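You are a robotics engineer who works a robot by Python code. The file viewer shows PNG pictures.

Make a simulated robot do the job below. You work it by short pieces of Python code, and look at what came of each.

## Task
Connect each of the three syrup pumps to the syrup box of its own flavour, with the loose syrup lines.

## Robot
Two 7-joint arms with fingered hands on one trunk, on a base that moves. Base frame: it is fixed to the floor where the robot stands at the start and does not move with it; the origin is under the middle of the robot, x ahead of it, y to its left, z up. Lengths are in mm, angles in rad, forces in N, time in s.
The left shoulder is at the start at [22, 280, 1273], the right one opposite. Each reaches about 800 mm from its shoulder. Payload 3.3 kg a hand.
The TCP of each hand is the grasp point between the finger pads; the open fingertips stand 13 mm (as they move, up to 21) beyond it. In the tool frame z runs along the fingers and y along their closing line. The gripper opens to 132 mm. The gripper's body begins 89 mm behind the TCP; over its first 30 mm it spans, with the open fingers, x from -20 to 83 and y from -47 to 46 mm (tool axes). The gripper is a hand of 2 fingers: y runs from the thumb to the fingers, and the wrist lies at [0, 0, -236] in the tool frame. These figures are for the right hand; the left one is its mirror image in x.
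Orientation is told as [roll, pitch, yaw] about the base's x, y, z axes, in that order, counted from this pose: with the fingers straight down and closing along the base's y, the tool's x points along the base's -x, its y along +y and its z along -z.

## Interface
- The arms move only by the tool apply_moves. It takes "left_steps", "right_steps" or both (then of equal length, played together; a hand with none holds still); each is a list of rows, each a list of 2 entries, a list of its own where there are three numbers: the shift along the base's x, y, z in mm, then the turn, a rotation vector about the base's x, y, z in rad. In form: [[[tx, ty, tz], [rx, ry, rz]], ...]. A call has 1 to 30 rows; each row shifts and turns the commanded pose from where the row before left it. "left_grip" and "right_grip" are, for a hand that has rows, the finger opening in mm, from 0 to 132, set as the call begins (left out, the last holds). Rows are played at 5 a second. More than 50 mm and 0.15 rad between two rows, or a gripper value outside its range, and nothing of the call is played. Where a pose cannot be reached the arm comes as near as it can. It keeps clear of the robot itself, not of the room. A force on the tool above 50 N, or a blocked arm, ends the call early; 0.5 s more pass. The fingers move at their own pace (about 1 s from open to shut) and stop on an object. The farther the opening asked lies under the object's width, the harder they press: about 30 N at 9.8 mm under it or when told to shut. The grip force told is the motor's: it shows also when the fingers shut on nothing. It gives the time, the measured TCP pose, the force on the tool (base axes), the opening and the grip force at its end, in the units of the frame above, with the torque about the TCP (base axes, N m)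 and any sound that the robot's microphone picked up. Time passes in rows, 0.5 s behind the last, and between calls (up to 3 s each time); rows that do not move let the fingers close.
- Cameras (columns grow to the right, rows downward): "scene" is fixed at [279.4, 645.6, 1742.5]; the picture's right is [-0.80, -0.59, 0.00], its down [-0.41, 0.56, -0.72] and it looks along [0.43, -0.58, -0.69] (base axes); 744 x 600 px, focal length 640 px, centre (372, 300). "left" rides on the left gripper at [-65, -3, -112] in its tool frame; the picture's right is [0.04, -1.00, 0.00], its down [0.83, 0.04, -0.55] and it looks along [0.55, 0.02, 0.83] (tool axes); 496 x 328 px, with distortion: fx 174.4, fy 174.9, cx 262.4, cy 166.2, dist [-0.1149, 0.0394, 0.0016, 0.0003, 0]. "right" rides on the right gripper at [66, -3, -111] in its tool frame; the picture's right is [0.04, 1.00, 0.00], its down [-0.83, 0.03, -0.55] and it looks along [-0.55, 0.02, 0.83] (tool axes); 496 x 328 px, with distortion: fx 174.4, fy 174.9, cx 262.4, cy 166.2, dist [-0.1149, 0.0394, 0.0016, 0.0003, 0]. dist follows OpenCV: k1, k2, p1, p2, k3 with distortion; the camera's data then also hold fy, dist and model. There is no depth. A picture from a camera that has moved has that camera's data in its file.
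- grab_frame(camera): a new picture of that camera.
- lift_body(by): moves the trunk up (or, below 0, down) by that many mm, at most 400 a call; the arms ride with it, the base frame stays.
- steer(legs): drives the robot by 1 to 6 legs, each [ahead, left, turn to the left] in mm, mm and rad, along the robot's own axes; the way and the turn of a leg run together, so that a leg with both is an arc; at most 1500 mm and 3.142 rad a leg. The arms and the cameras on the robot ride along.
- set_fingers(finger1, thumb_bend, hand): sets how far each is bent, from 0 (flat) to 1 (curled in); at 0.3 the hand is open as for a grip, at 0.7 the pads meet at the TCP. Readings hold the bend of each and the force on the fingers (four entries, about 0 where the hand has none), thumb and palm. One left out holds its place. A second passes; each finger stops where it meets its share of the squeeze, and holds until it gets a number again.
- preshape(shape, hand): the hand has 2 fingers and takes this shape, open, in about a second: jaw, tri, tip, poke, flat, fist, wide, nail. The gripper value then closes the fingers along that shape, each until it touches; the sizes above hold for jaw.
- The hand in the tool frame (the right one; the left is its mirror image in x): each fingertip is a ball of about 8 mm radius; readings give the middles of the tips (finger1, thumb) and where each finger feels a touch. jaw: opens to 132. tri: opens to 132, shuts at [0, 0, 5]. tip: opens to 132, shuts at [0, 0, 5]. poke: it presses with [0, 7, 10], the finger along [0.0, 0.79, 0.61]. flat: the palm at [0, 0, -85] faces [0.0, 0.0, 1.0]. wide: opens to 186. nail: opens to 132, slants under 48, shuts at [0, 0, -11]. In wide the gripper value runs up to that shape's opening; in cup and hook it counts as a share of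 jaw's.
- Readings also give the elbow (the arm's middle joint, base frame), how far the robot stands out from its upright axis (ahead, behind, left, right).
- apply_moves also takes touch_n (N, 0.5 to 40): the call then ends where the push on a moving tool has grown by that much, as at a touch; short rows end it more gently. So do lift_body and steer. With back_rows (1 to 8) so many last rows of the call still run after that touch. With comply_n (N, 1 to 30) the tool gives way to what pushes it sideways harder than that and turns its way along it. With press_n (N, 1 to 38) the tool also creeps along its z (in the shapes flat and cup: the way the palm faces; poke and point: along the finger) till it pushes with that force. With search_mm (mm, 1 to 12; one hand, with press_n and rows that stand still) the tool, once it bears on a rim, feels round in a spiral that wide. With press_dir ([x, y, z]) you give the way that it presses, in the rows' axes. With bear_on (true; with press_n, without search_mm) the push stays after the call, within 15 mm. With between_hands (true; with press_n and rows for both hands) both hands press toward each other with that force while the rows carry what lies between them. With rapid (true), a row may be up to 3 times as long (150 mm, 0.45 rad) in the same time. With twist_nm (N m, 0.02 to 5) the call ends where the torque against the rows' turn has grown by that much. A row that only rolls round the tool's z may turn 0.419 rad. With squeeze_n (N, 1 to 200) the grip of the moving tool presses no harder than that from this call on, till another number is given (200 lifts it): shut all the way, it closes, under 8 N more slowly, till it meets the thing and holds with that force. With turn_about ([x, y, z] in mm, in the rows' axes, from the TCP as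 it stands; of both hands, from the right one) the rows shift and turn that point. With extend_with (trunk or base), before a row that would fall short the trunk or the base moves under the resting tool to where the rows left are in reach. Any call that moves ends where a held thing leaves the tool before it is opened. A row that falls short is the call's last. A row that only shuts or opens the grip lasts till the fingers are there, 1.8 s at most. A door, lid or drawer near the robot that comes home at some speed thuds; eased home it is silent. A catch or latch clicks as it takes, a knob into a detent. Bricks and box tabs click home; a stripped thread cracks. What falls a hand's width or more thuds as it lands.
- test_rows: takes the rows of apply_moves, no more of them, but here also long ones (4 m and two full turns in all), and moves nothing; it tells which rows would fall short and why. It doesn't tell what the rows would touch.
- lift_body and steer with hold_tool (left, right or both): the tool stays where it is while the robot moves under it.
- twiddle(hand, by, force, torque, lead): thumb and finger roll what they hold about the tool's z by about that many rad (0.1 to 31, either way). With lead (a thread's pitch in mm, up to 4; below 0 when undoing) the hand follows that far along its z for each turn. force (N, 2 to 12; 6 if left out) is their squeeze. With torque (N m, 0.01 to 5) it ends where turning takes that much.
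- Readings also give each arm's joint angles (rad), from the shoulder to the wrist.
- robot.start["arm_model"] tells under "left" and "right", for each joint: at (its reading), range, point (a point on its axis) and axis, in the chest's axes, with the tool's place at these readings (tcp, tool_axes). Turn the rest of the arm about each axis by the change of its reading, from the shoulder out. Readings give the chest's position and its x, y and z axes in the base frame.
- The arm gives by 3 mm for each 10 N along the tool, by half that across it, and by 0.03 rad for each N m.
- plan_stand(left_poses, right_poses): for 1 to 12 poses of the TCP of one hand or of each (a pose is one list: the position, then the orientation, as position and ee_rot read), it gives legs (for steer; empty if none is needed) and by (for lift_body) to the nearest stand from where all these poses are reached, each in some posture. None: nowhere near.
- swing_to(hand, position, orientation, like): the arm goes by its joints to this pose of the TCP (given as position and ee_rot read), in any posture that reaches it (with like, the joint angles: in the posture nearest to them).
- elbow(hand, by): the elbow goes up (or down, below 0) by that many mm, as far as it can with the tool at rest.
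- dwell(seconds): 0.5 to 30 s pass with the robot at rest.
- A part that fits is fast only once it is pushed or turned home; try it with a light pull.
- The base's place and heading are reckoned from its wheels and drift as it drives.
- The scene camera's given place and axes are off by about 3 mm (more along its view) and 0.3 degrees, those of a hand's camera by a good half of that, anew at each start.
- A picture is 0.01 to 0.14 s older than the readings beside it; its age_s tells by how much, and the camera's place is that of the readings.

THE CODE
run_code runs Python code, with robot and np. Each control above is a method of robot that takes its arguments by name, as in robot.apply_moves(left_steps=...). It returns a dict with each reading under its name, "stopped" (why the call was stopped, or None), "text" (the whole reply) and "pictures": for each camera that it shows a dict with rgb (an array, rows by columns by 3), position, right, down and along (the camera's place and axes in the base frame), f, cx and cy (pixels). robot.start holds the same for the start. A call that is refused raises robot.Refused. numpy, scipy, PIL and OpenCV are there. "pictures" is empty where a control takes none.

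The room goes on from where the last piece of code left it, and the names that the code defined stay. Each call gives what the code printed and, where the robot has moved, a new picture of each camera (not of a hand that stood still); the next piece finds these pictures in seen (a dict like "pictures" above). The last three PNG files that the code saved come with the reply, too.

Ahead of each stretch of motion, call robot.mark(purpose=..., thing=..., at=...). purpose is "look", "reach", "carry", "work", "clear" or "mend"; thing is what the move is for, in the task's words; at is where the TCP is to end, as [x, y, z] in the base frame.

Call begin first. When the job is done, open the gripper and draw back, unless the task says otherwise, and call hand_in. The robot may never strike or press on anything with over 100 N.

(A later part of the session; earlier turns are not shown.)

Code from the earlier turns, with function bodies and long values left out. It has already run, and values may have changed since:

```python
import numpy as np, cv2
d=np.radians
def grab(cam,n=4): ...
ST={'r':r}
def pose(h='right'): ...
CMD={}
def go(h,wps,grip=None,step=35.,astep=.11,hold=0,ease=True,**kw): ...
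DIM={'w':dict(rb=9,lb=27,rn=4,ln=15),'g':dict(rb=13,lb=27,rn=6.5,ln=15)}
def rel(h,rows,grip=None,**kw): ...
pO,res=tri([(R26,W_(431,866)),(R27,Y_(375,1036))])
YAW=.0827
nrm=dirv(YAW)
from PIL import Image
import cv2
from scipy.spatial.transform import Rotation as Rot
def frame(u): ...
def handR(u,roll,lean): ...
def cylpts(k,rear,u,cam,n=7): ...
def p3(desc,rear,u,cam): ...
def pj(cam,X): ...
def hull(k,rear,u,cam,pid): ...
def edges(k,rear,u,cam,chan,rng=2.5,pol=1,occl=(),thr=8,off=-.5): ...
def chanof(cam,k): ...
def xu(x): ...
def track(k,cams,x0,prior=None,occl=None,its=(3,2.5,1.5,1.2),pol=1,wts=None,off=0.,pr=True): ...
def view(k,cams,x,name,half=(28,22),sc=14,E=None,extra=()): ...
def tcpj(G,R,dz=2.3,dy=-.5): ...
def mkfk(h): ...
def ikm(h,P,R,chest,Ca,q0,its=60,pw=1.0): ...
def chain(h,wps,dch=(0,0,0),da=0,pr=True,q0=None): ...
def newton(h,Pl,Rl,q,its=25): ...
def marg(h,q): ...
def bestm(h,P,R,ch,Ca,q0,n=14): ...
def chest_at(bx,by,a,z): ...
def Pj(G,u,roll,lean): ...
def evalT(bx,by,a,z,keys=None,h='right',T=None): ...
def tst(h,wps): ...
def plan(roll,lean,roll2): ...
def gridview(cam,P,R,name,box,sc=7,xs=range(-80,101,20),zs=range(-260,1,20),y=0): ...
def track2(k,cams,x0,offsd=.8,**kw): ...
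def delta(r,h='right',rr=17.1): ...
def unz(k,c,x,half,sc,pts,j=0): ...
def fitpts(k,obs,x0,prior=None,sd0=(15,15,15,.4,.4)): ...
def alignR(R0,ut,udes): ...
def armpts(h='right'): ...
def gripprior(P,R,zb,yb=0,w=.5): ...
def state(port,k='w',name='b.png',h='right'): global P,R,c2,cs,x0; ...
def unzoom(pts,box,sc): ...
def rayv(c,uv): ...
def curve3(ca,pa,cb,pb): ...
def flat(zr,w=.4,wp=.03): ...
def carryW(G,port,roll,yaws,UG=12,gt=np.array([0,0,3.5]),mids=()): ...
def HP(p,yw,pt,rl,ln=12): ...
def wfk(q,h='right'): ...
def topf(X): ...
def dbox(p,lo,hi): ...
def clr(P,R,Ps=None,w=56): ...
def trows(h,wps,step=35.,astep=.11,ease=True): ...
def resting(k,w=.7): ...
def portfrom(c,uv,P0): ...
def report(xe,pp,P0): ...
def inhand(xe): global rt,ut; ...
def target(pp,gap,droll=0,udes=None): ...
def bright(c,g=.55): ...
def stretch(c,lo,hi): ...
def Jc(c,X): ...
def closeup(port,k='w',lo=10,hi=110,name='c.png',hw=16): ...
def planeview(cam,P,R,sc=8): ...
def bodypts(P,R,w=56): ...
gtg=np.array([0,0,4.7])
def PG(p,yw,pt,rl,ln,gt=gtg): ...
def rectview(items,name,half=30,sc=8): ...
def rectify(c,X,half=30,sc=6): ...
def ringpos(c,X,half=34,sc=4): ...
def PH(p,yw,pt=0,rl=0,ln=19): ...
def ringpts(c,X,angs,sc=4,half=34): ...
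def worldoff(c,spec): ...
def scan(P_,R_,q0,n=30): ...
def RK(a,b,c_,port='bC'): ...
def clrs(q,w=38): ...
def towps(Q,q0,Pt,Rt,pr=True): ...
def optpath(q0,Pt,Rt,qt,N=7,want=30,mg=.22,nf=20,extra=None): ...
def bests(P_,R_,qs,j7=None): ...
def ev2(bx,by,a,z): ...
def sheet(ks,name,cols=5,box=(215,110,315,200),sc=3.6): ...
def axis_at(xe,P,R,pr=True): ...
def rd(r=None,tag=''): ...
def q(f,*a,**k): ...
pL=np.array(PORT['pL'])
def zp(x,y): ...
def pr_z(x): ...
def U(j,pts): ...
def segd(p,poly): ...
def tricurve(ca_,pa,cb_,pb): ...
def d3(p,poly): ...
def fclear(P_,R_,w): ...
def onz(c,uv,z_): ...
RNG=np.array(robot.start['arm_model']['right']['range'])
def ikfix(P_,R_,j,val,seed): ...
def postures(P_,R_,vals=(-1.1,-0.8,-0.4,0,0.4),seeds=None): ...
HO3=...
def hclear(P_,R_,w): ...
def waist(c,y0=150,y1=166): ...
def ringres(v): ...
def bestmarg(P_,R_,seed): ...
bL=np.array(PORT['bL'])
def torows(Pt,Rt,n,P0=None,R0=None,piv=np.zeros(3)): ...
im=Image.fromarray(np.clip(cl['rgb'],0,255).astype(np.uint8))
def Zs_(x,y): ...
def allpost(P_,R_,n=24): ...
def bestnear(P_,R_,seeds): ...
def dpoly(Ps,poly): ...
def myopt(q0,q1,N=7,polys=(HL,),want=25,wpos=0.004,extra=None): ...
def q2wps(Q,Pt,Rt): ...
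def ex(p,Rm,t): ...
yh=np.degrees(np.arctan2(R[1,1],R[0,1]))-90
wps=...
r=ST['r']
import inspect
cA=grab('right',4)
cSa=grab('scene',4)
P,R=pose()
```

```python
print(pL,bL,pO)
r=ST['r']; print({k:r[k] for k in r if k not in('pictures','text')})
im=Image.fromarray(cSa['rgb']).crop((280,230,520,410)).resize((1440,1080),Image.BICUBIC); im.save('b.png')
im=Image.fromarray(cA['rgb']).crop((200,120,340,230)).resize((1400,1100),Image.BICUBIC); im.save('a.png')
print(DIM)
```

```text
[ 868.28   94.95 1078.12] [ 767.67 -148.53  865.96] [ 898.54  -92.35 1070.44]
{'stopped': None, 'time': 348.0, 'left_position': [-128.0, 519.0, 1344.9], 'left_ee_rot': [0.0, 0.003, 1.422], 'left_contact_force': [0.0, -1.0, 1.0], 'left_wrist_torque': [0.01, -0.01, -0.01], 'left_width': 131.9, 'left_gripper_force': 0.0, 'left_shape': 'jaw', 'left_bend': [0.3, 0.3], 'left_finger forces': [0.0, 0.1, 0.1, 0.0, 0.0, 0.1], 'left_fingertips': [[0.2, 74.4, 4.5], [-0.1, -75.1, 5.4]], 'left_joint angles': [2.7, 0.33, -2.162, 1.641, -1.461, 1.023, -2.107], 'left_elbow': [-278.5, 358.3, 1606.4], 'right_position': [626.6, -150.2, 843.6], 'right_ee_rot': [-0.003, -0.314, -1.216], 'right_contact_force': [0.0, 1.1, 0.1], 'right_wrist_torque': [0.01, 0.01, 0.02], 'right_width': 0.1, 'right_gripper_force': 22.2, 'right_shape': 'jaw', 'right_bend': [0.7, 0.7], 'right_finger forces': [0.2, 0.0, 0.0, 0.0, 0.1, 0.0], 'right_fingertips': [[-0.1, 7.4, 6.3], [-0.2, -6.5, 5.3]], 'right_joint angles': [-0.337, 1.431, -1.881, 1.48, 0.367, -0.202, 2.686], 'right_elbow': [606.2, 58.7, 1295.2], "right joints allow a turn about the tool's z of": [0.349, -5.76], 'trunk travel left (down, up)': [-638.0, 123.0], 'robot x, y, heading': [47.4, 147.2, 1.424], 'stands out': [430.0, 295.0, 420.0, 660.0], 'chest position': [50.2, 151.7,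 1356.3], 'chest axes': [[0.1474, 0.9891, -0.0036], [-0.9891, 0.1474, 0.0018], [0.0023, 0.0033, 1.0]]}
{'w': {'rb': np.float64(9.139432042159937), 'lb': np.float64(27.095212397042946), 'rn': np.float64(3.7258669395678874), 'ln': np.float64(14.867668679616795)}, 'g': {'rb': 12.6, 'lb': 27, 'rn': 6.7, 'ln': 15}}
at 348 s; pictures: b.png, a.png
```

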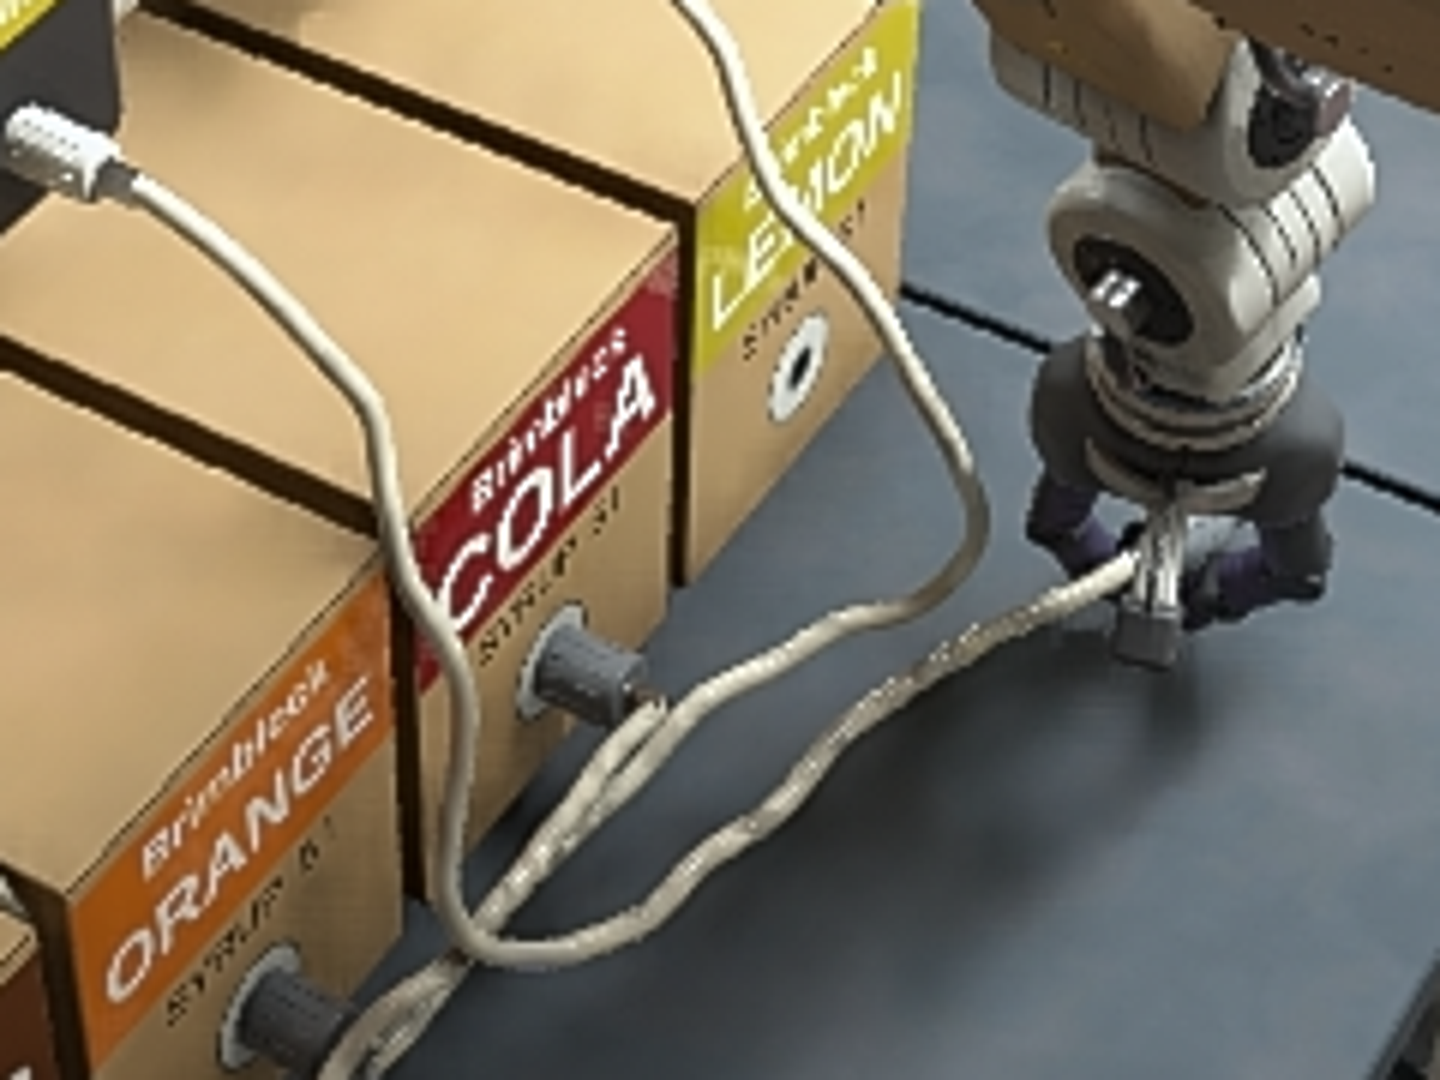

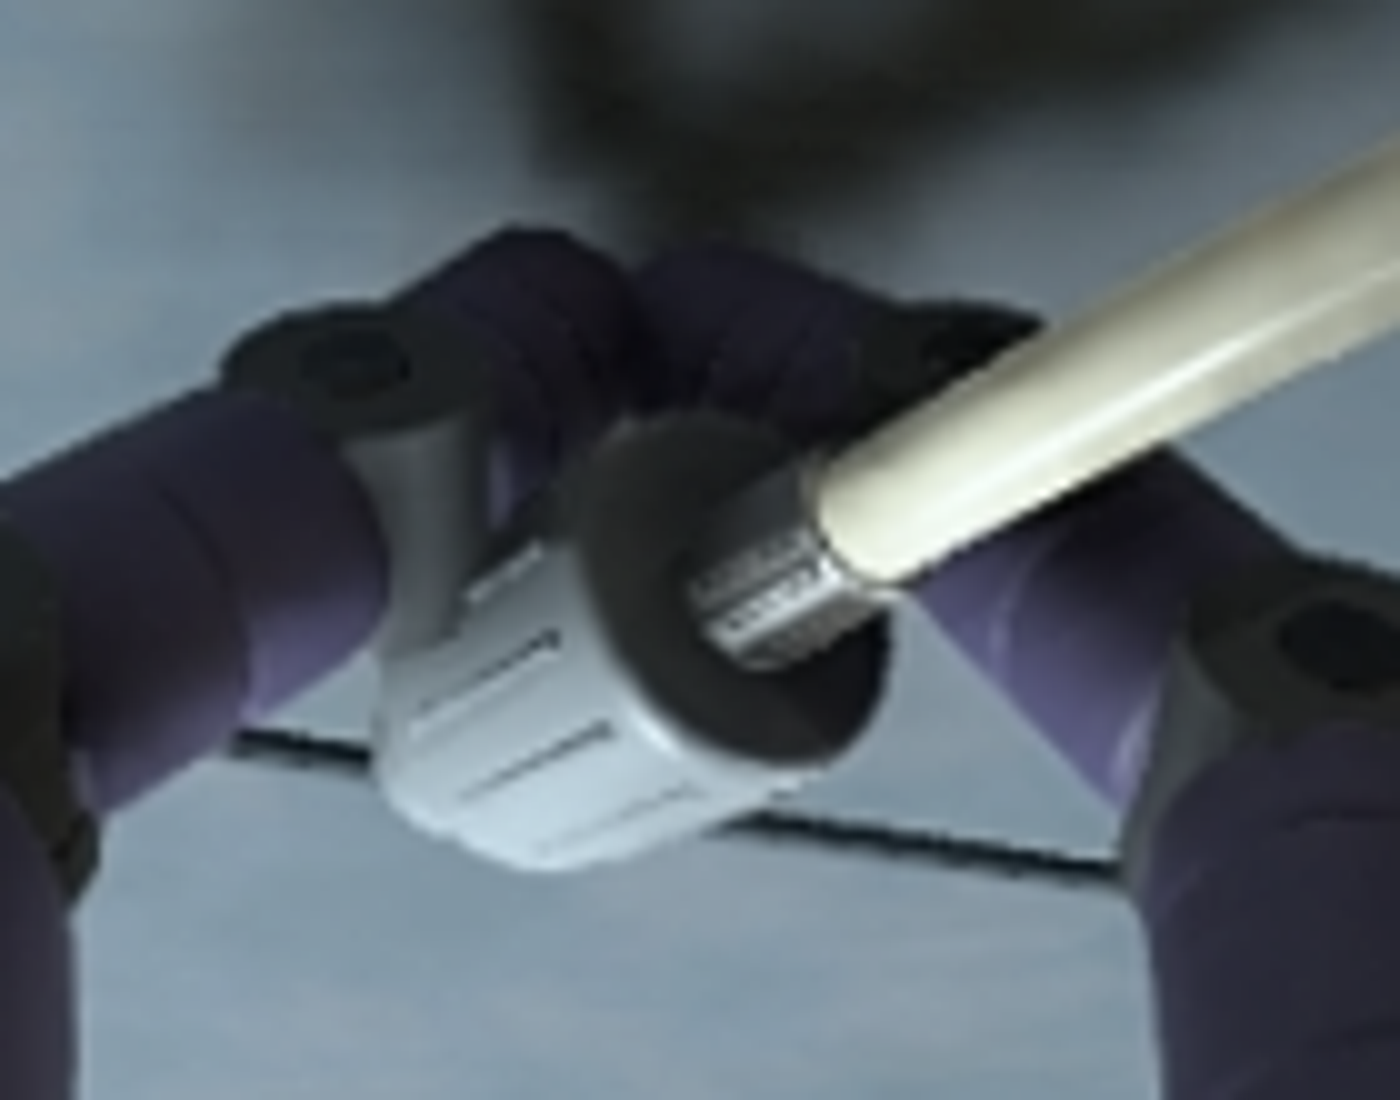

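```python
P,R=pose()
z=lambda pts:(np.array(pts,float)/10-.5+[200,120])
body=z([(560,480),(620,420),(690,410),(770,430),(890,640),(860,730),(800,780),(700,830),(560,868),(480,855),(410,815),(378,750)])
fer=z([(805,455),(740,490),(890,590),(800,660)])
x0=np.r_[P+R@np.array([14,3,-20]),d(-100),d(0)]
xA=fitpts('g',[(cA,0,body,1),(cA,2,fer,.6)],x0)
print(R.T@(xA[:3]-P),R.T@xu(xA)[1])
view('g',[cA],xA,'a.png',half=(45,35),sc=12)
# hose
pa_=np.array([(880,505),(1000,445),(1100,395),(1200,348),(1300,290),(1400,228),(1480,175)])/3-.5
pb_=np.array([(1130,570),(1040,612),(960,655),(890,700),(830,755),(780,805),(700,860),(650,915),(560,950),(490,940),(455,890),(455,780),(460,680),(410,580),(375,420),(290,310),(140,195)])/6-.5+[280,230]
out=[]
for uv in pa_:
    dv=np.ravel(rayv(cA,uv)); dv=dv/np.linalg.norm(dv)
    ts=np.arange(30,200,0.5); X=np.array(cA['position'])+ts[:,None]*dv
    ds=np.array([segd(p,pb_) for p in pj(cSa,X)]); i=ds.argmin(); out.append(np.r_[X[i],ts[i],ds[i]])
print(np.round(np.array(out),1))
for z_ in (830,860,880): print(z_,np.round(np.array([np.ravel(onz(cSa,uv,z_)) for uv in pb_[:11]])[:,:2]).tolist())
q0=np.array(ST['r']['right_joint angles'])
for yw in (-80,-85,-90,-95,-100):
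    for (rl,ln) in ((0,20),(0,15),(10,20),(-10,20)):
        Pg,Rg=PG((628,-152,835),yw,0,rl,ln)
        qq,m=bestnear(Pg,Rg,[q0]); print(yw,rl,ln,np.round(qq,2),round(m,2))
```

```text
rear [ 628.8 -141.4  869.1] yaw,pitch [-97.6 -13.4] sd [0.8 1.  1.1 1.7 1.5] res px [ 1.4 -0.   0.2 -0.4 -0.6  0.2  0.9 -0.6  0.1  0.3 -0.6 -0.1 -0.1  0.   0.4 -0.4]
[ -0.74   5.07 -26.59] [-0.75 -0.45  0.49]
[[ 642.8 -137.4  858.7  116.5    0. ]
 [ 651.4 -109.   862.3  102.5    0. ]
 [ 654.5  -90.1  866.9   94.     0. ]
 [ 656.3  -76.   871.3   89.     0. ]
 [ 658.3  -65.   872.5   88.5    0. ]
 [ 660.9  -56.8  871.8   91.     0. ]
 [ 663.5  -51.7  869.9   94.5    0. ]]
830 [[650.0, -175.0], [664.0, -141.0], [675.0, -109.0], [682.0, -79.0], [685.0, -48.0], [686.0, -22.0], [693.0, 11.0], [693.0, 37.0], [707.0, 64.0], [726.0, 74.0], [746.0, 65.0]]
860 [[638.0, -148.0], [651.0, -115.0], [662.0, -84.0], [669.0, -55.0], [671.0, -26.0], [672.0, -0.0], [680.0, 32.0], [679.0, 57.0], [693.0, 83.0], [711.0, 93.0], [731.0, 84.0]]
880 [[629.0, -130.0], [643.0, -98.0], [653.0, -68.0], [660.0, -40.0], [662.0, -10.0], [663.0, 15.0], [670.0, 46.0], [670.0, 71.0], [684.0, 96.0], [702.0, 105.0], [721.0, 97.0]]
-80 0 20 [-0.78  1.45 -1.27  1.47  0.15 -0.12  2.8 ] 0.2
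-80 0 15 [-0.79  1.42 -1.36  1.41  0.33 -0.06  2.8 ] 0.2
-80 10 20 [-0.78  1.43 -1.18  1.31 -0.    0.17  2.73] 0.28
-80 -10 20 [-0.79  1.41 -1.31  1.57  0.27 -0.4   2.81] 0.19
-85 0 20 [-0.79  1.45 -1.24  1.44  0.13 -0.07  2.88] 0.12
-85 0 15 [-0.8   1.42 -1.33  1.4   0.31 -0.02  2.89] 0.11
-85 10 20 [-0.8   1.42 -1.14  1.27 -0.01  0.24  2.8 ] 0.2
-85 -10 20 [-0.8   1.42 -1.27  1.56  0.21 -0.36  2.9 ] 0.1
-90 0 20 [-0.81  1.44 -1.21  1.42  0.11 -0.01  2.96] 0.04
-90 0 15 [-0.82  1.42 -1.3   1.38  0.3   0.02  2.98] 0.03
-90 10 20 [-0.83  1.41 -1.1   1.23 -0.02  0.3   2.86] 0.14
-90 -10 20 [-0.81  1.43 -1.23  1.55  0.16 -0.31  3.  ] 0.01
-95 0 20 [-0.83  1.44 -1.18  1.39  0.09  0.04  3.04] -0.04
-95 0 15 [-0.84  1.42 -1.27  1.35  0.29  0.06  3.06] -0.06
-95 10 20 [-0.88  1.39 -1.03  1.18 -0.03  0.37  2.92] 0.08
-95 -10 20 [-0.82  1.44 -1.2   1.53  0.12 -0.26  3.09] -0.08
-100 0 20 [-0.85  1.43 -1.14  1.35  0.08  0.1   3.12] -0.12
-100 0 15 [-0.87  1.41 -1.23  1.33  0.27  0.11  3.14] -0.14
-100 10 20 [-0.95  1.36 -0.91  1.13 -0.08  0.43  2.95] 0.05
-100 -10 20 [-0.84  1.44 -1.16  1.51  0.08 -0.21  3.17] -0.17
at 348 s; pictures: a.png
```

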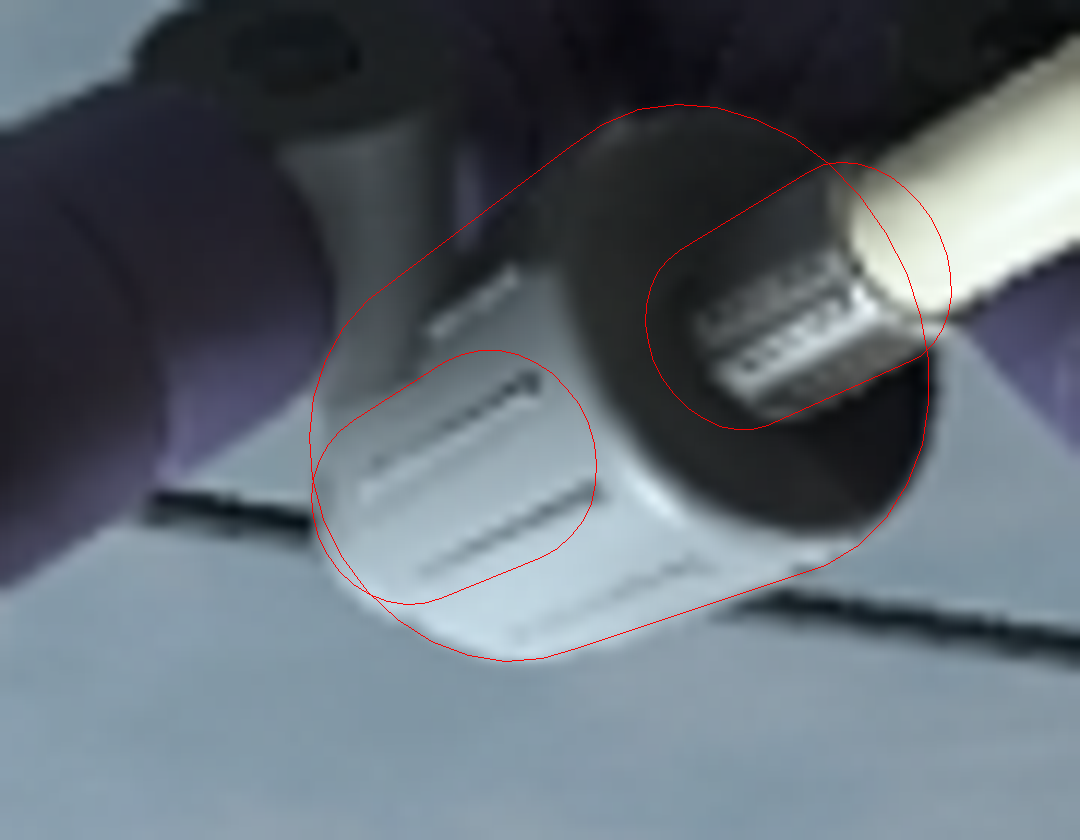

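```python
q0=np.array(ST['r']['right_joint angles'])
Pins,Rins=PG(bL-nrm*14,np.degrees(YAW),0,0,21)
Ppre,Rpre=PG(bL-nrm*50,np.degrees(YAW),0,0,21)
def bn(P_,R_,seeds):
    qq,m=bestnear(P_,R_,seeds); p,Rm,_=wfk(qq); return qq,m,np.linalg.norm(p-P_)
for sh in ((0,0,0),(-6,80,0),(-10,130,0),(-14,180,0),(20,130,0),(-10,130,-60),(-14,180,-60),(-14,180,-120)):
    sh=np.array(sh,float)
    print('shift',sh)
    for yw in (-95,-105):
        Pg,Rg=PG((627,-155,835),yw,0,0,20)
        qq,m,e=bn(Pg-sh,Rg,[q0]); print('   grip',yw,np.round(qq,2),round(m,2),round(e,1))
    qq,m,e=bn(Pins-sh,Rins,[q0-np.r_[0,0,0,0,0,0,1.3]]); print('   ins',np.round(qq,2),round(m,2),round(e,1))
```

```text
shift [0. 0. 0.]
   grip -95 [-0.83  1.44 -1.18  1.38  0.1   0.04  3.04] -0.04 0.0
   grip -105 [-0.89  1.42 -1.1   1.32  0.07  0.16  3.19] -0.19 0.1
   ins [-0.75  1.21 -1.8   0.82  0.93 -0.21  1.71] 0.4 0.0
shift [-6. 80.  0.]
   grip -95 [-1.03  1.23 -1.07  1.06  0.21  0.21  2.96] 0.04 0.1
   grip -105 [-1.24  1.11 -0.48  0.98 -0.17  0.34  2.78] -0.09 0.2
   ins [-0.75  0.81 -3.18  0.17  0.31 -0.92  3.25] -0.61 2.9
shift [-10. 130.   0.]
   grip -95 [-1.1   1.01 -0.8   0.75  0.08  0.4   2.74] 0.05 0.1
   grip -105 [-1.06  0.94 -0.56  0.57 -0.22  0.55  2.61] 0.1 0.2
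   ins [-0.77  0.73 -3.29  0.2   0.05 -0.92  3.49] -0.73 21.5
shift [-14. 180.   0.]
   grip -95 [-0.92  0.77 -0.81  0.21  0.    0.66  2.56] 0.17 7.5
   grip -105 [-0.91  0.78 -0.85  0.21 -0.01  0.7   2.76] 0.17 12.7
   ins [-0.81  0.7  -3.26  0.2   0.03 -0.86  3.48] -0.69 43.9
shift [ 20. 130.   0.]
   grip -95 [-1.12  1.07 -0.97  0.93  0.23  0.25  2.87] 0.03 0.1
   grip -105 [-1.21  0.98 -0.56  0.84 -0.08  0.39  2.73] -0.06 0.1
   ins [-0.8   0.7  -3.23  0.2   0.08 -0.97  3.41] -0.66 11.7
shift [-10. 130. -60.]
   grip -95 [-1.14  1.23 -1.31  0.99  0.56  0.23  3.14] -0.14 0.1
   grip -105 [-3.77  2.04  0.67  0.7   1.01 -0.01  3.91] -2.61 1.7
   ins [-0.91  0.79 -3.21  0.19  0.11 -1.07  3.48] -0.65 7.3
shift [-14. 180. -60.]
   grip -95 [-1.29  0.96 -0.74  0.65  0.24  0.54  2.77] -0.14 0.2
   grip -105 [-1.06  0.86 -0.4   0.22 -0.43  0.79  2.27] 0.09 0.0
   ins [-0.94  0.74 -3.2   0.2   0.03 -1.    3.52] -0.64 27.9
shift [ -14.  180. -120.]
   grip -95 [-3.88  2.23 -0.13  0.51  1.15 -0.77  4.24] -2.73 1.8
   grip -105 [-4.41  2.13  1.69  0.47  0.93  0.44  3.63] -3.26 0.6
   ins [-1.07  0.78 -3.13  0.2   0.05 -1.14  3.55] -0.57 17.3
at 348 s; pictures: none, as the robot has not moved
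```

```python
robot.mark(purpose='mend',thing='grey plug of the lemon syrup line',at=[626.6,-150.2,842.6])
r=rel('right',[([0,0,-0.5],[0,0,0]),([0,0,-0.5],[0,0,0]),([0,0,0],[0,0,0])],grip=52)
rd()
cB=grab('right',4); cSb=grab('scene',4)
im=Image.fromarray(cB['rgb']).crop((190,90,340,210)).resize((1350,1080),Image.BICUBIC); im.save('a.png')
im=Image.fromarray(cSb['rgb']).crop((280,230,520,410)).resize((1440,1080),Image.BICUBIC); im.save('b.png')
```

```text
t 349.6 stopped: None
  position [626.9, -150.0, 843.2];  ee_rot [-0.005, -0.315, -1.213];  contact_force [-0.4, -0.2, 1.2];  wrist_torque [-0.02, -0.02, -0.03];  width 52.1;  gripper_force 0.2;  fingertips [[-0.2, 33.8, 5.3], [0.0, -35.5, 4.8]];  finger forces [0.1, 0.0, 0.0, 0.0, 0.1, 0.1];  bend [0.54, 0.54];  joint angles [-0.337, 1.431, -1.881, 1.478, 0.365, -0.202, 2.686];
 t=349.6 P=[626.9, -150.0, 843.2] w=52.1 gf=0.2 ff=[0.1, 0.1] F=[-0.4, -0.2, 1.2] tips=[[-0.2, 33.8, 5.3], [0.0, -35.5, 4.8]] touch=None delta (array([nan, nan]), array([nan, nan]))
at 350 s; pictures: scene, right, a.png, b.png
```

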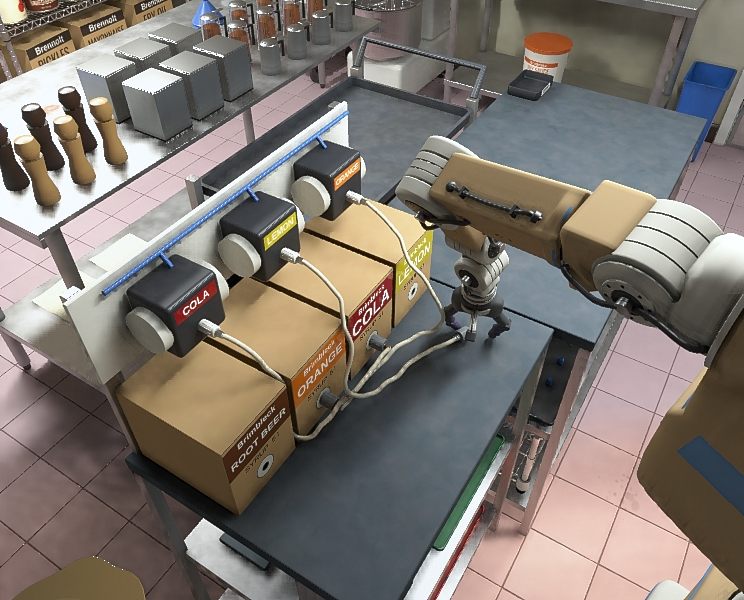

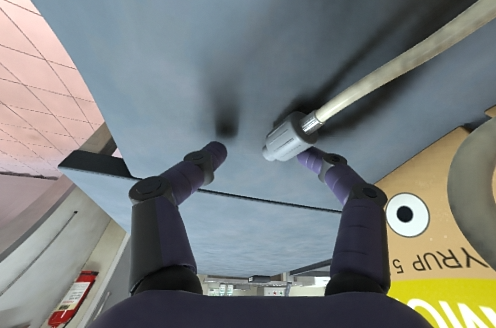

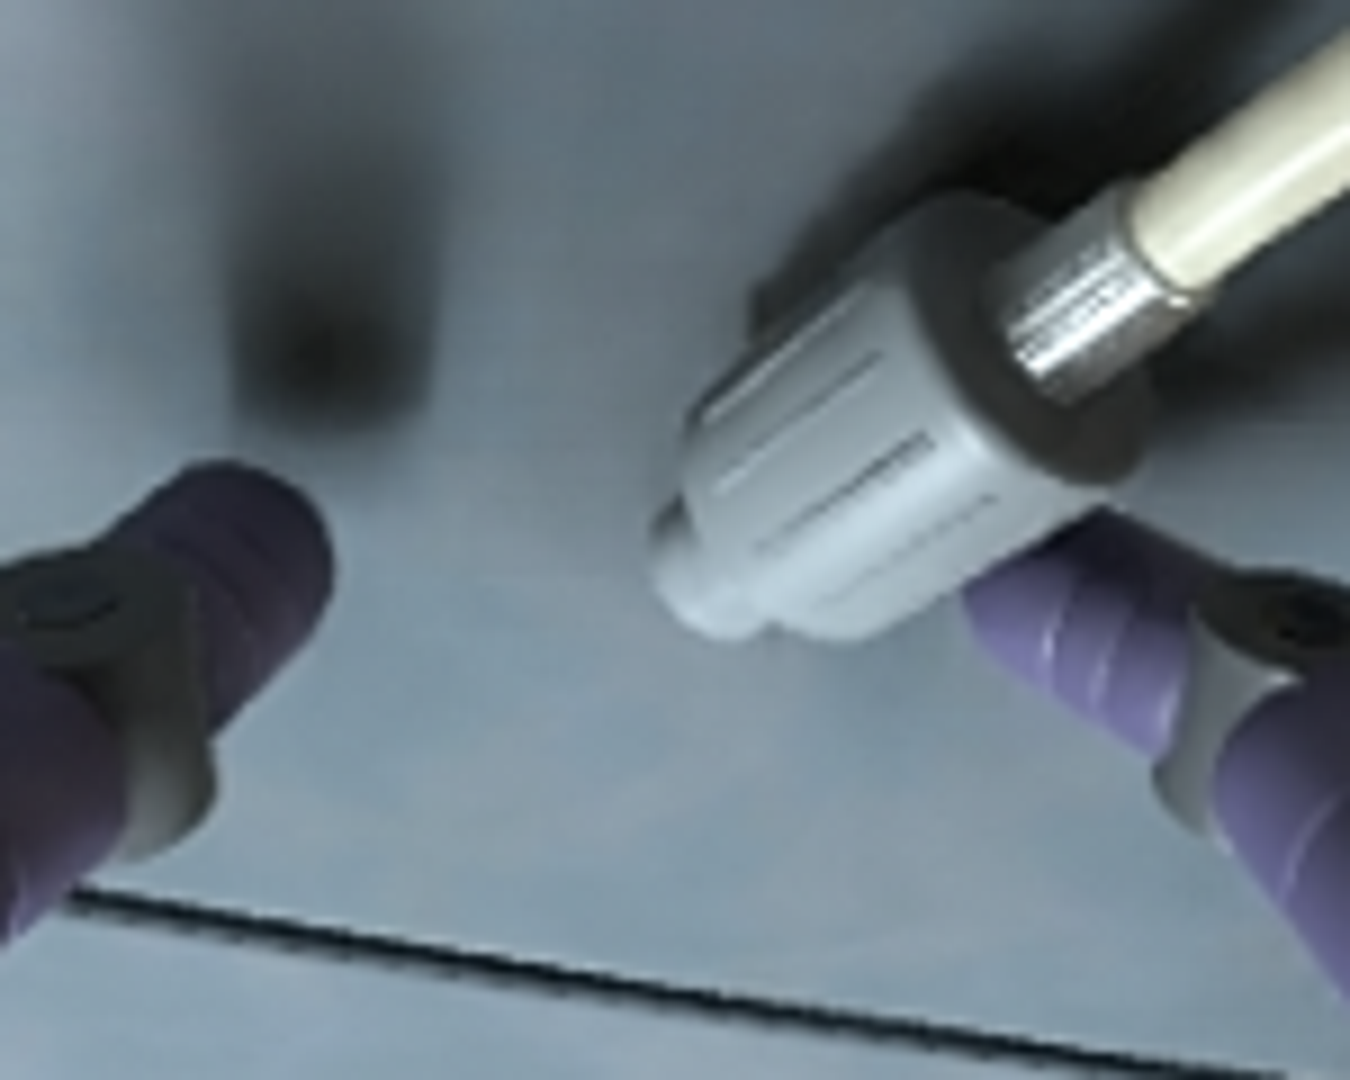

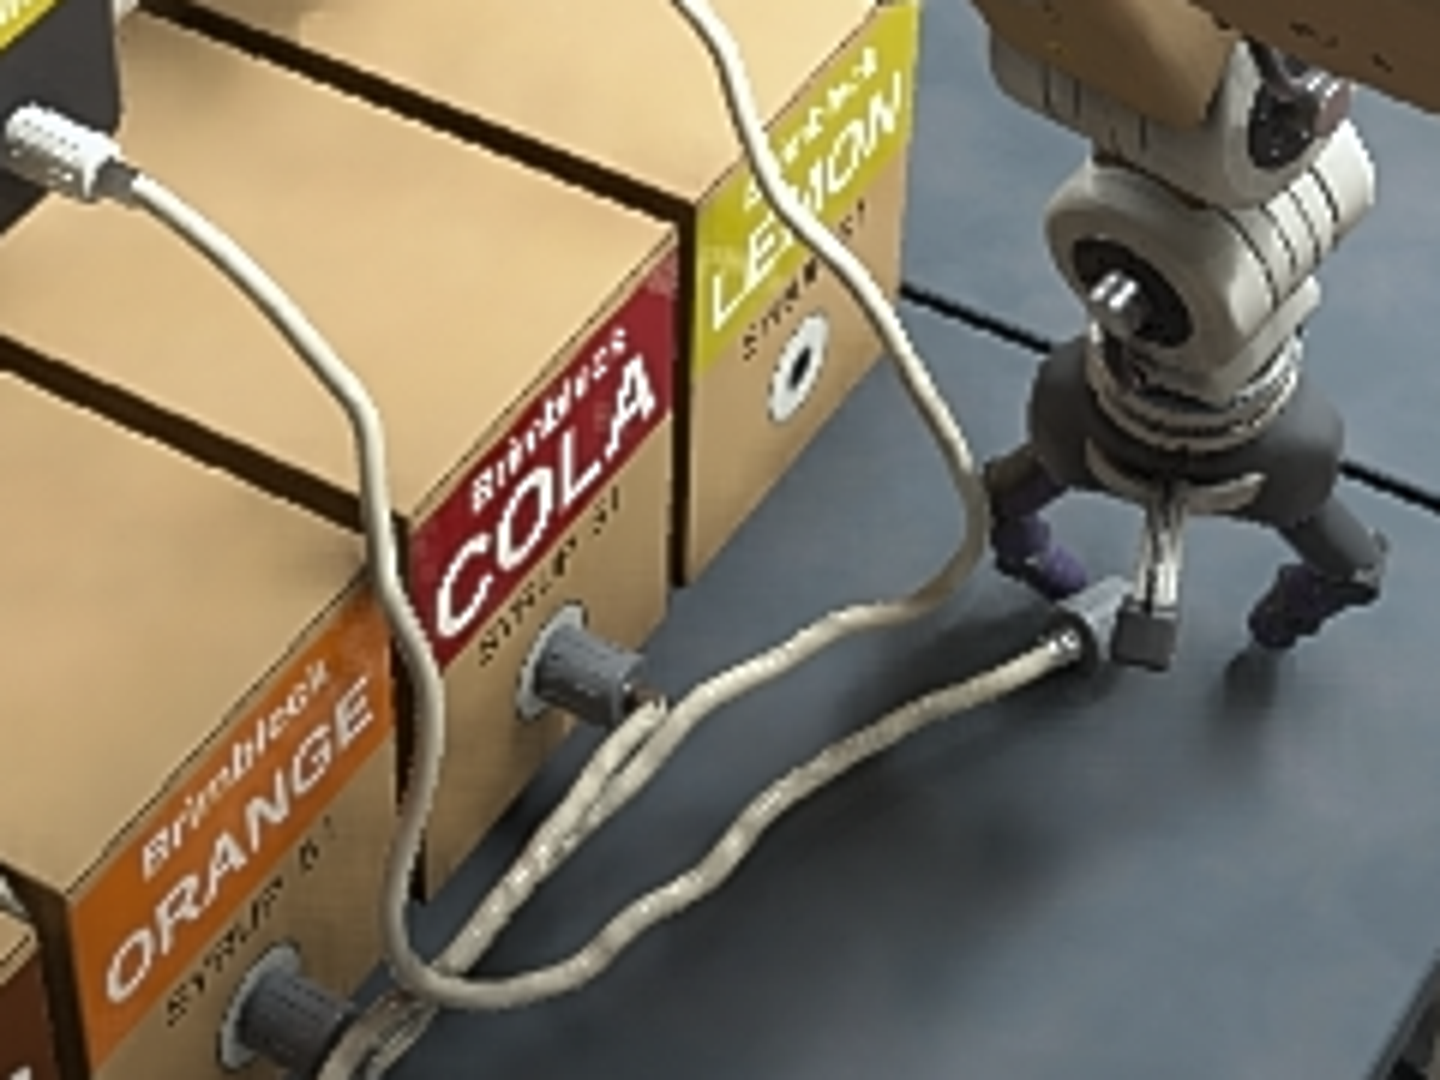

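```python
P,R=pose()
z=lambda pts:(np.array(pts,float)/9-.5+[190,90])
body=z([(950,192),(900,222),(820,295),(700,395),(680,460),(830,641),(880,630),(960,587),(1050,532),(1120,485),(1150,430),(1000,198)])
nose=z([(650,545),(660,590),(700,632),(740,638)])
fer=z([(1110,185),(1030,250),(1200,305),(1110,385)])
x0=np.r_[P+R@np.array([30,20,-5]),d(-105),d(0)]
xB=fitpts('g',[(cB,0,body,1),(cB,1,nose,1),(cB,2,fer,.6)],x0)
xB2=fitpts('g',[(cB,0,body,1),(cB,1,nose,1),(cB,2,fer,.6)],xB,prior=flat(835,.5,.1))
print(R.T@(xB2[:3]-P),R.T@xu(xB2)[1])
view('g',[cB,cSb],xB2,'a.png',half=(42,35),sc=9)
```

```text
rear [ 641.6 -117.4  839.9] yaw,pitch [-99.4 -12.9] sd [0.5 0.4 0.7 0.6 0.8] res px [ 0.   0.3  0.4 -0.3 -0.1 -0.2  0.1 -0.2  0.   0.5  0.1 -0.2 -0.   0.1  0.  -0.1 -0.2 -0.   0.  -0.8]
rear [ 642.2 -117.8  839. ] yaw,pitch [-99.9 -12.1] sd [0.5 0.4 0.8 0.7 0.9] res px [-0.   0.1  0.3 -0.4 -0.4 -0.4  0.  -0.3 -0.2  0.3  0.  -0.3 -0.   0.1  0.1 -0.  -0.2 -0.1  0.  -0.9  0.  -0. ]
[24.94 25.57 -3.84] [-0.74 -0.49  0.46]
at 350 s; pictures: a.png
```

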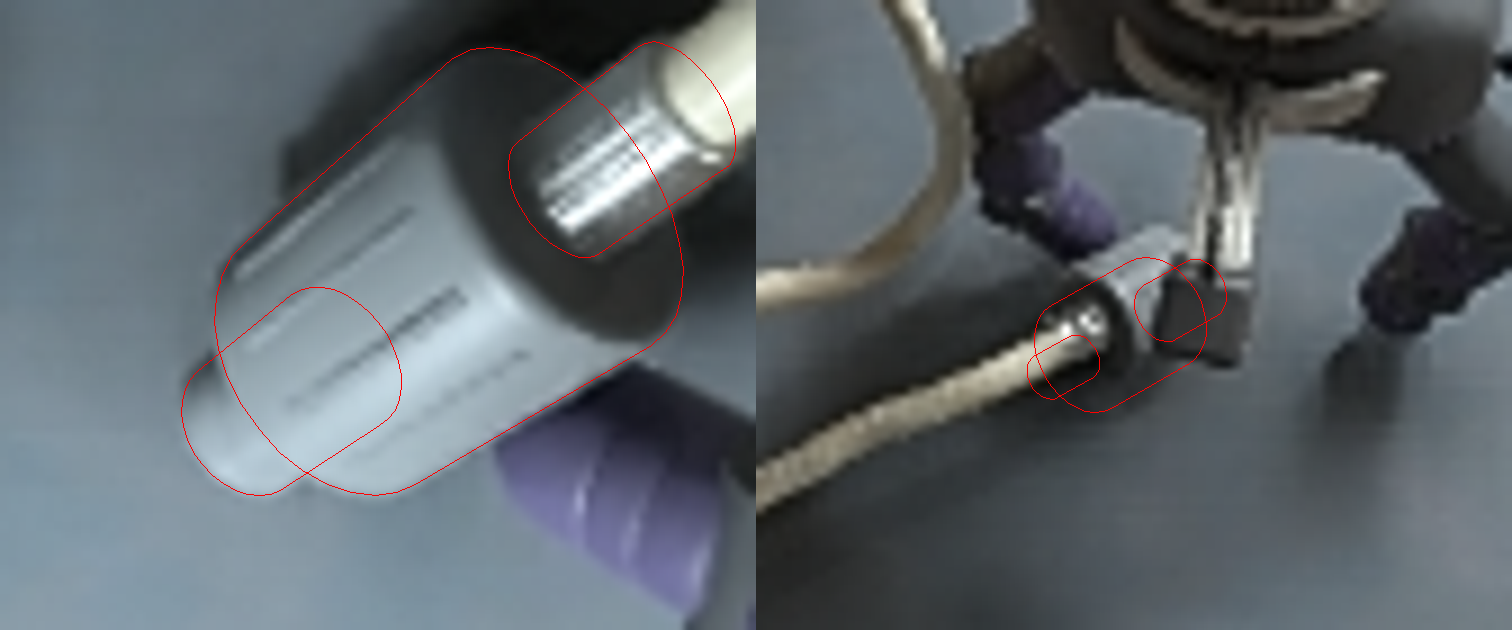

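```python
rear,u=xu(xB2); G=rear+12*u; print(G)
q0=np.array(ST['r']['right_joint angles'])
def hcl(P_,R_,w):
    pts=bodypts(P_,R_,w)+[(P_+R_@np.array([x_,-3,-122.]),8) for x_ in (35,50)]
    ds=[d3(p,HO3)-4.2-r_ for p,r_ in pts]; return round(min(ds),1),int(np.argmin(ds))
for yw in (-75,-80,-85,-90):
    for rl in (-8,0,8):
        for ln in (20,26):
            Pg,Rg=PG(G,yw,-12.3,rl,ln)
            qq,m=bestnear(Pg,Rg,[q0]); print(yw,rl,ln,np.round(qq,2),round(m,2),hcl(Pg,Rg,44))
im=cB['rgb'].copy(); im=cv2.resize(im,None,fx=3,fy=3,interpolation=cv2.INTER_CUBIC)
for p in pj(cB,HO3): cv2.circle(im,(int(p[0]*3+1.5),int(p[1]*3+1.5)),6,(255,0,0),-1)
Image.fromarray(im).save('a.png')
```

```text
[ 640.14 -129.31  836.5 ]
-75 -8 20 [-0.78  1.38 -1.49  1.41  0.63 -0.19  2.75] 0.25 (np.float64(11.3), 6)
-75 -8 26 [-0.77  1.43 -1.39  1.51  0.43 -0.27  2.74] 0.26 (np.float64(4.6), 6)
-75 0 20 [-0.78  1.41 -1.44  1.34  0.53  0.02  2.76] 0.25 (np.float64(0.9), 6)
-75 0 26 [-0.77  1.46 -1.35  1.44  0.32 -0.07  2.73] 0.27 (np.float64(-7.2), 6)
-75 8 20 [-0.78  1.41 -1.36  1.23  0.41  0.25  2.73] 0.27 (np.float64(-5.2), 6)
-75 8 26 [-0.76  1.46 -1.28  1.34  0.2   0.15  2.68] 0.32 (np.float64(-14.9), 6)
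-80 -8 20 [-0.8   1.39 -1.45  1.42  0.6  -0.18  2.83] 0.17 (np.float64(11.2), 6)
-80 -8 26 [-0.78  1.44 -1.36  1.51  0.39 -0.25  2.83] 0.17 (np.float64(3.4), 6)
-80 0 20 [-0.8   1.41 -1.41  1.33  0.52  0.04  2.84] 0.16 (np.float64(2.1), 6)
-80 0 26 [-0.78  1.46 -1.32  1.42  0.31 -0.03  2.82] 0.19 (np.float64(-7.0), 6)
-80 8 20 [-0.81  1.4  -1.33  1.21  0.41  0.28  2.82] 0.18 (np.float64(-2.0), 6)
-80 8 26 [-0.78  1.45 -1.26  1.31  0.2   0.2   2.76] 0.24 (np.float64(-11.8), 6)
-85 -8 20 [-0.81  1.4  -1.42  1.42  0.57 -0.17  2.92] 0.08 (np.float64(11.2), 6)
-85 -8 26 [-0.79  1.45 -1.33  1.51  0.35 -0.22  2.93] 0.08 (np.float64(2.5), 6)
-85 0 20 [-0.82  1.41 -1.38  1.32  0.5   0.06  2.93] 0.07 (np.float64(3.7), 6)
-85 0 26 [-0.79  1.46 -1.3   1.41  0.29  0.01  2.9 ] 0.1 (np.float64(-6.2), 6)
-85 8 20 [-0.84  1.39 -1.29  1.18  0.42  0.31  2.9 ] 0.1 (np.float64(1.3), 6)
-85 8 26 [-0.8   1.45 -1.23  1.28  0.2   0.24  2.85] 0.16 (np.float64(-8.4), 6)
-90 -8 20 [-0.82  1.41 -1.39  1.43  0.53 -0.15  3.01] -0.01 (np.float64(11.4), 6)
-90 -8 26 [-0.8   1.46 -1.3   1.5   0.32 -0.19  3.02] -0.02 (np.float64(2.0), 6)
-90 0 20 [-0.84  1.41 -1.35  1.31  0.49  0.09  3.01] -0.01 (np.float64(5.5), 6)
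-90 0 26 [-0.81  1.46 -1.28  1.39  0.28  0.05  2.99] 0.01 (np.float64(-4.8), 6)
-90 8 20 [-0.89  1.38 -1.24  1.16  0.42  0.35  2.98] 0.02 (np.float64(1.7), 14)
-90 8 26 [-0.83  1.43 -1.2   1.25  0.2   0.29  2.93] 0.07 (np.float64(-6.8), 14)
Traceback (most recent call last):
  File "code285", line 13, in <module>
    for p in pj(cB,HO3): cv2.circle(im,(int(p[0]*3+1.5),int(p[1]*3+1.5)),6,(255,0,0),-1)
                         ~~~~~~~~~~^^^^^^^^^^^^^^^^^^^^^^^^^^^^^^^^^^^^^^^^^^^^^^^^^^^^^
cv2.error: OpenCV(4.12.0) :-1: error: (-5:Bad argument) in function 'circle'
> Overload resolution failed:
>  - Can't parse 'center'. Sequence item with index 0 has a wrong type
>  - Can't parse 'center'. Sequence item with index 0 has a wrong type
at 350 s; pictures: none, as the robot has not moved
```

```python
Pg,Rg=PG(G,-86,-12.3,-3,20,np.array([0,0,5.0]))
print(Pg,hcl(Pg,Rg,52),bestnear(Pg,Rg,[q0]))
CMD.pop('right',None)
print(trows('right',[(Pg,Rg)],12,.07))
P,R=pose()
# tip clearances along the way
for t in np.linspace(0,1,6):
    Pt=P+(Pg-P)*t; Rt=Rot.from_rotvec(Rot.from_matrix(Rg@R.T).as_rotvec()*t).as_matrix()@R
    out=[]
    for s in (1,-1):
        tp=Pt+Rt@np.array([0,34.5*s,5.1]); v=tp-rear; out+= [round(np.linalg.norm(v-(v@u)*u)-20.6,1),round(tp[2],1)]
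    print(round(t,1),out,hcl(Pt,Rt,52))
```

```text
[ 639.84 -128.66  841.45] (np.float64(6.3), 6) (array([-0.82,  1.41, -1.4 ,  1.36,  0.53, -0.02,  2.95]), np.float64(0.05659110723115379))
every row is in reach
0.0 [np.float64(0.7), np.float64(838.2), np.float64(19.3), np.float64(838.5)] (np.float64(13.8), 6)
0.2 [np.float64(3.3), np.float64(838.3), np.float64(18.0), np.float64(837.6)] (np.float64(11.5), 6)
0.4 [np.float64(5.8), np.float64(838.4), np.float64(16.7), np.float64(836.7)] (np.float64(9.6), 6)
0.6 [np.float64(8.3), np.float64(838.4), np.float64(15.5), np.float64(835.9)] (np.float64(8.1), 6)
0.8 [np.float64(10.7), np.float64(838.3), np.float64(14.2), np.float64(835.2)] (np.float64(7.0), 6)
1.0 [np.float64(12.9), np.float64(838.2), np.float64(12.9), np.float64(834.6)] (np.float64(6.3), 6)
at 350 s; pictures: scene
```

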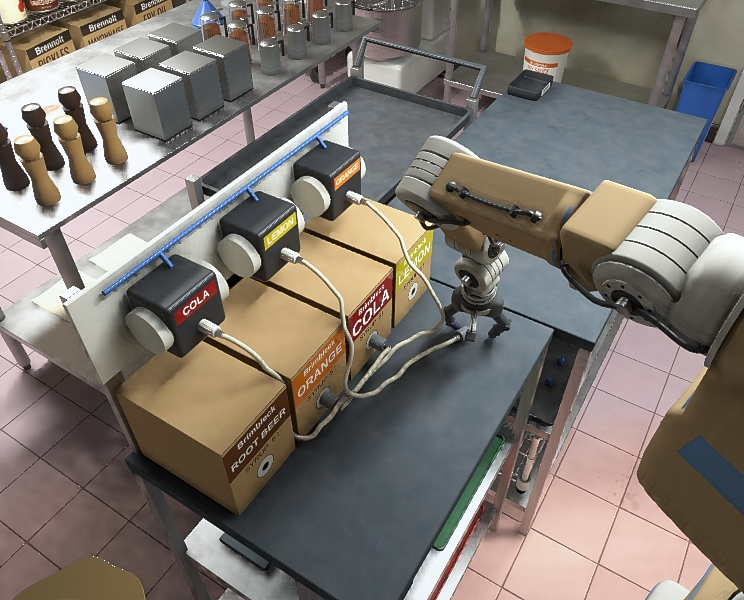

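```python
robot.mark(purpose='mend',thing='grey plug of the lemon syrup line',at=[float(v) for v in Pg])
r=go('right',[(Pg,Rg)],step=10,astep=.07,touch_n=5)
cC=grab('right',4); P,R=pose()
xC,E=track('g',[cC],xB2,prior=lambda x:[(x[2]-xB2[2])/1.0,(x[4]-xB2[4])/.03],pol=-1)
view('g',[cC],xC,'a.png',half=(55,40),sc=12,E=E)
axis_at(xC,P,R); axis_at(xB2,P,R)
print(np.degrees(Rot.from_matrix(R@Rg.T).as_rotvec()))
```

```text
t 352.0 stopped: None
  position [639.3, -128.8, 840.5];  ee_rot [0.054, -0.133, -1.52];  contact_force [0.4, 0.0, -0.1];  wrist_torque [-0.04, 0.0, 0.05];  width 52.1;  gripper_force 0.1;  fingertips [[-0.2, 33.8, 5.3], [0.0, -35.5, 4.8]];  finger forces [0.0, 0.1, 0.0, 0.0, 0.0, 0.0];  bend [0.54, 0.54];  joint angles [-0.599, 1.401, -1.696, 1.34, 0.602, -0.04, 2.997];
rear [ 641.1 -118.6  835.9] yaw,pitch [-98.7 -15.2] sd [0.28 0.55 1.1 ] [0.8  1.17] n [10] rms 0.36
u=10.5 axis in tool [ 1.19 -0.14  7.27] ut [-0.9  -0.21  0.38]
u=12.2 axis in tool [-0.23  0.53  4.15] ut [-0.92 -0.23  0.32]
[ 0.06 -0.13 -0.04]
at 352 s; pictures: scene, right, a.png
```

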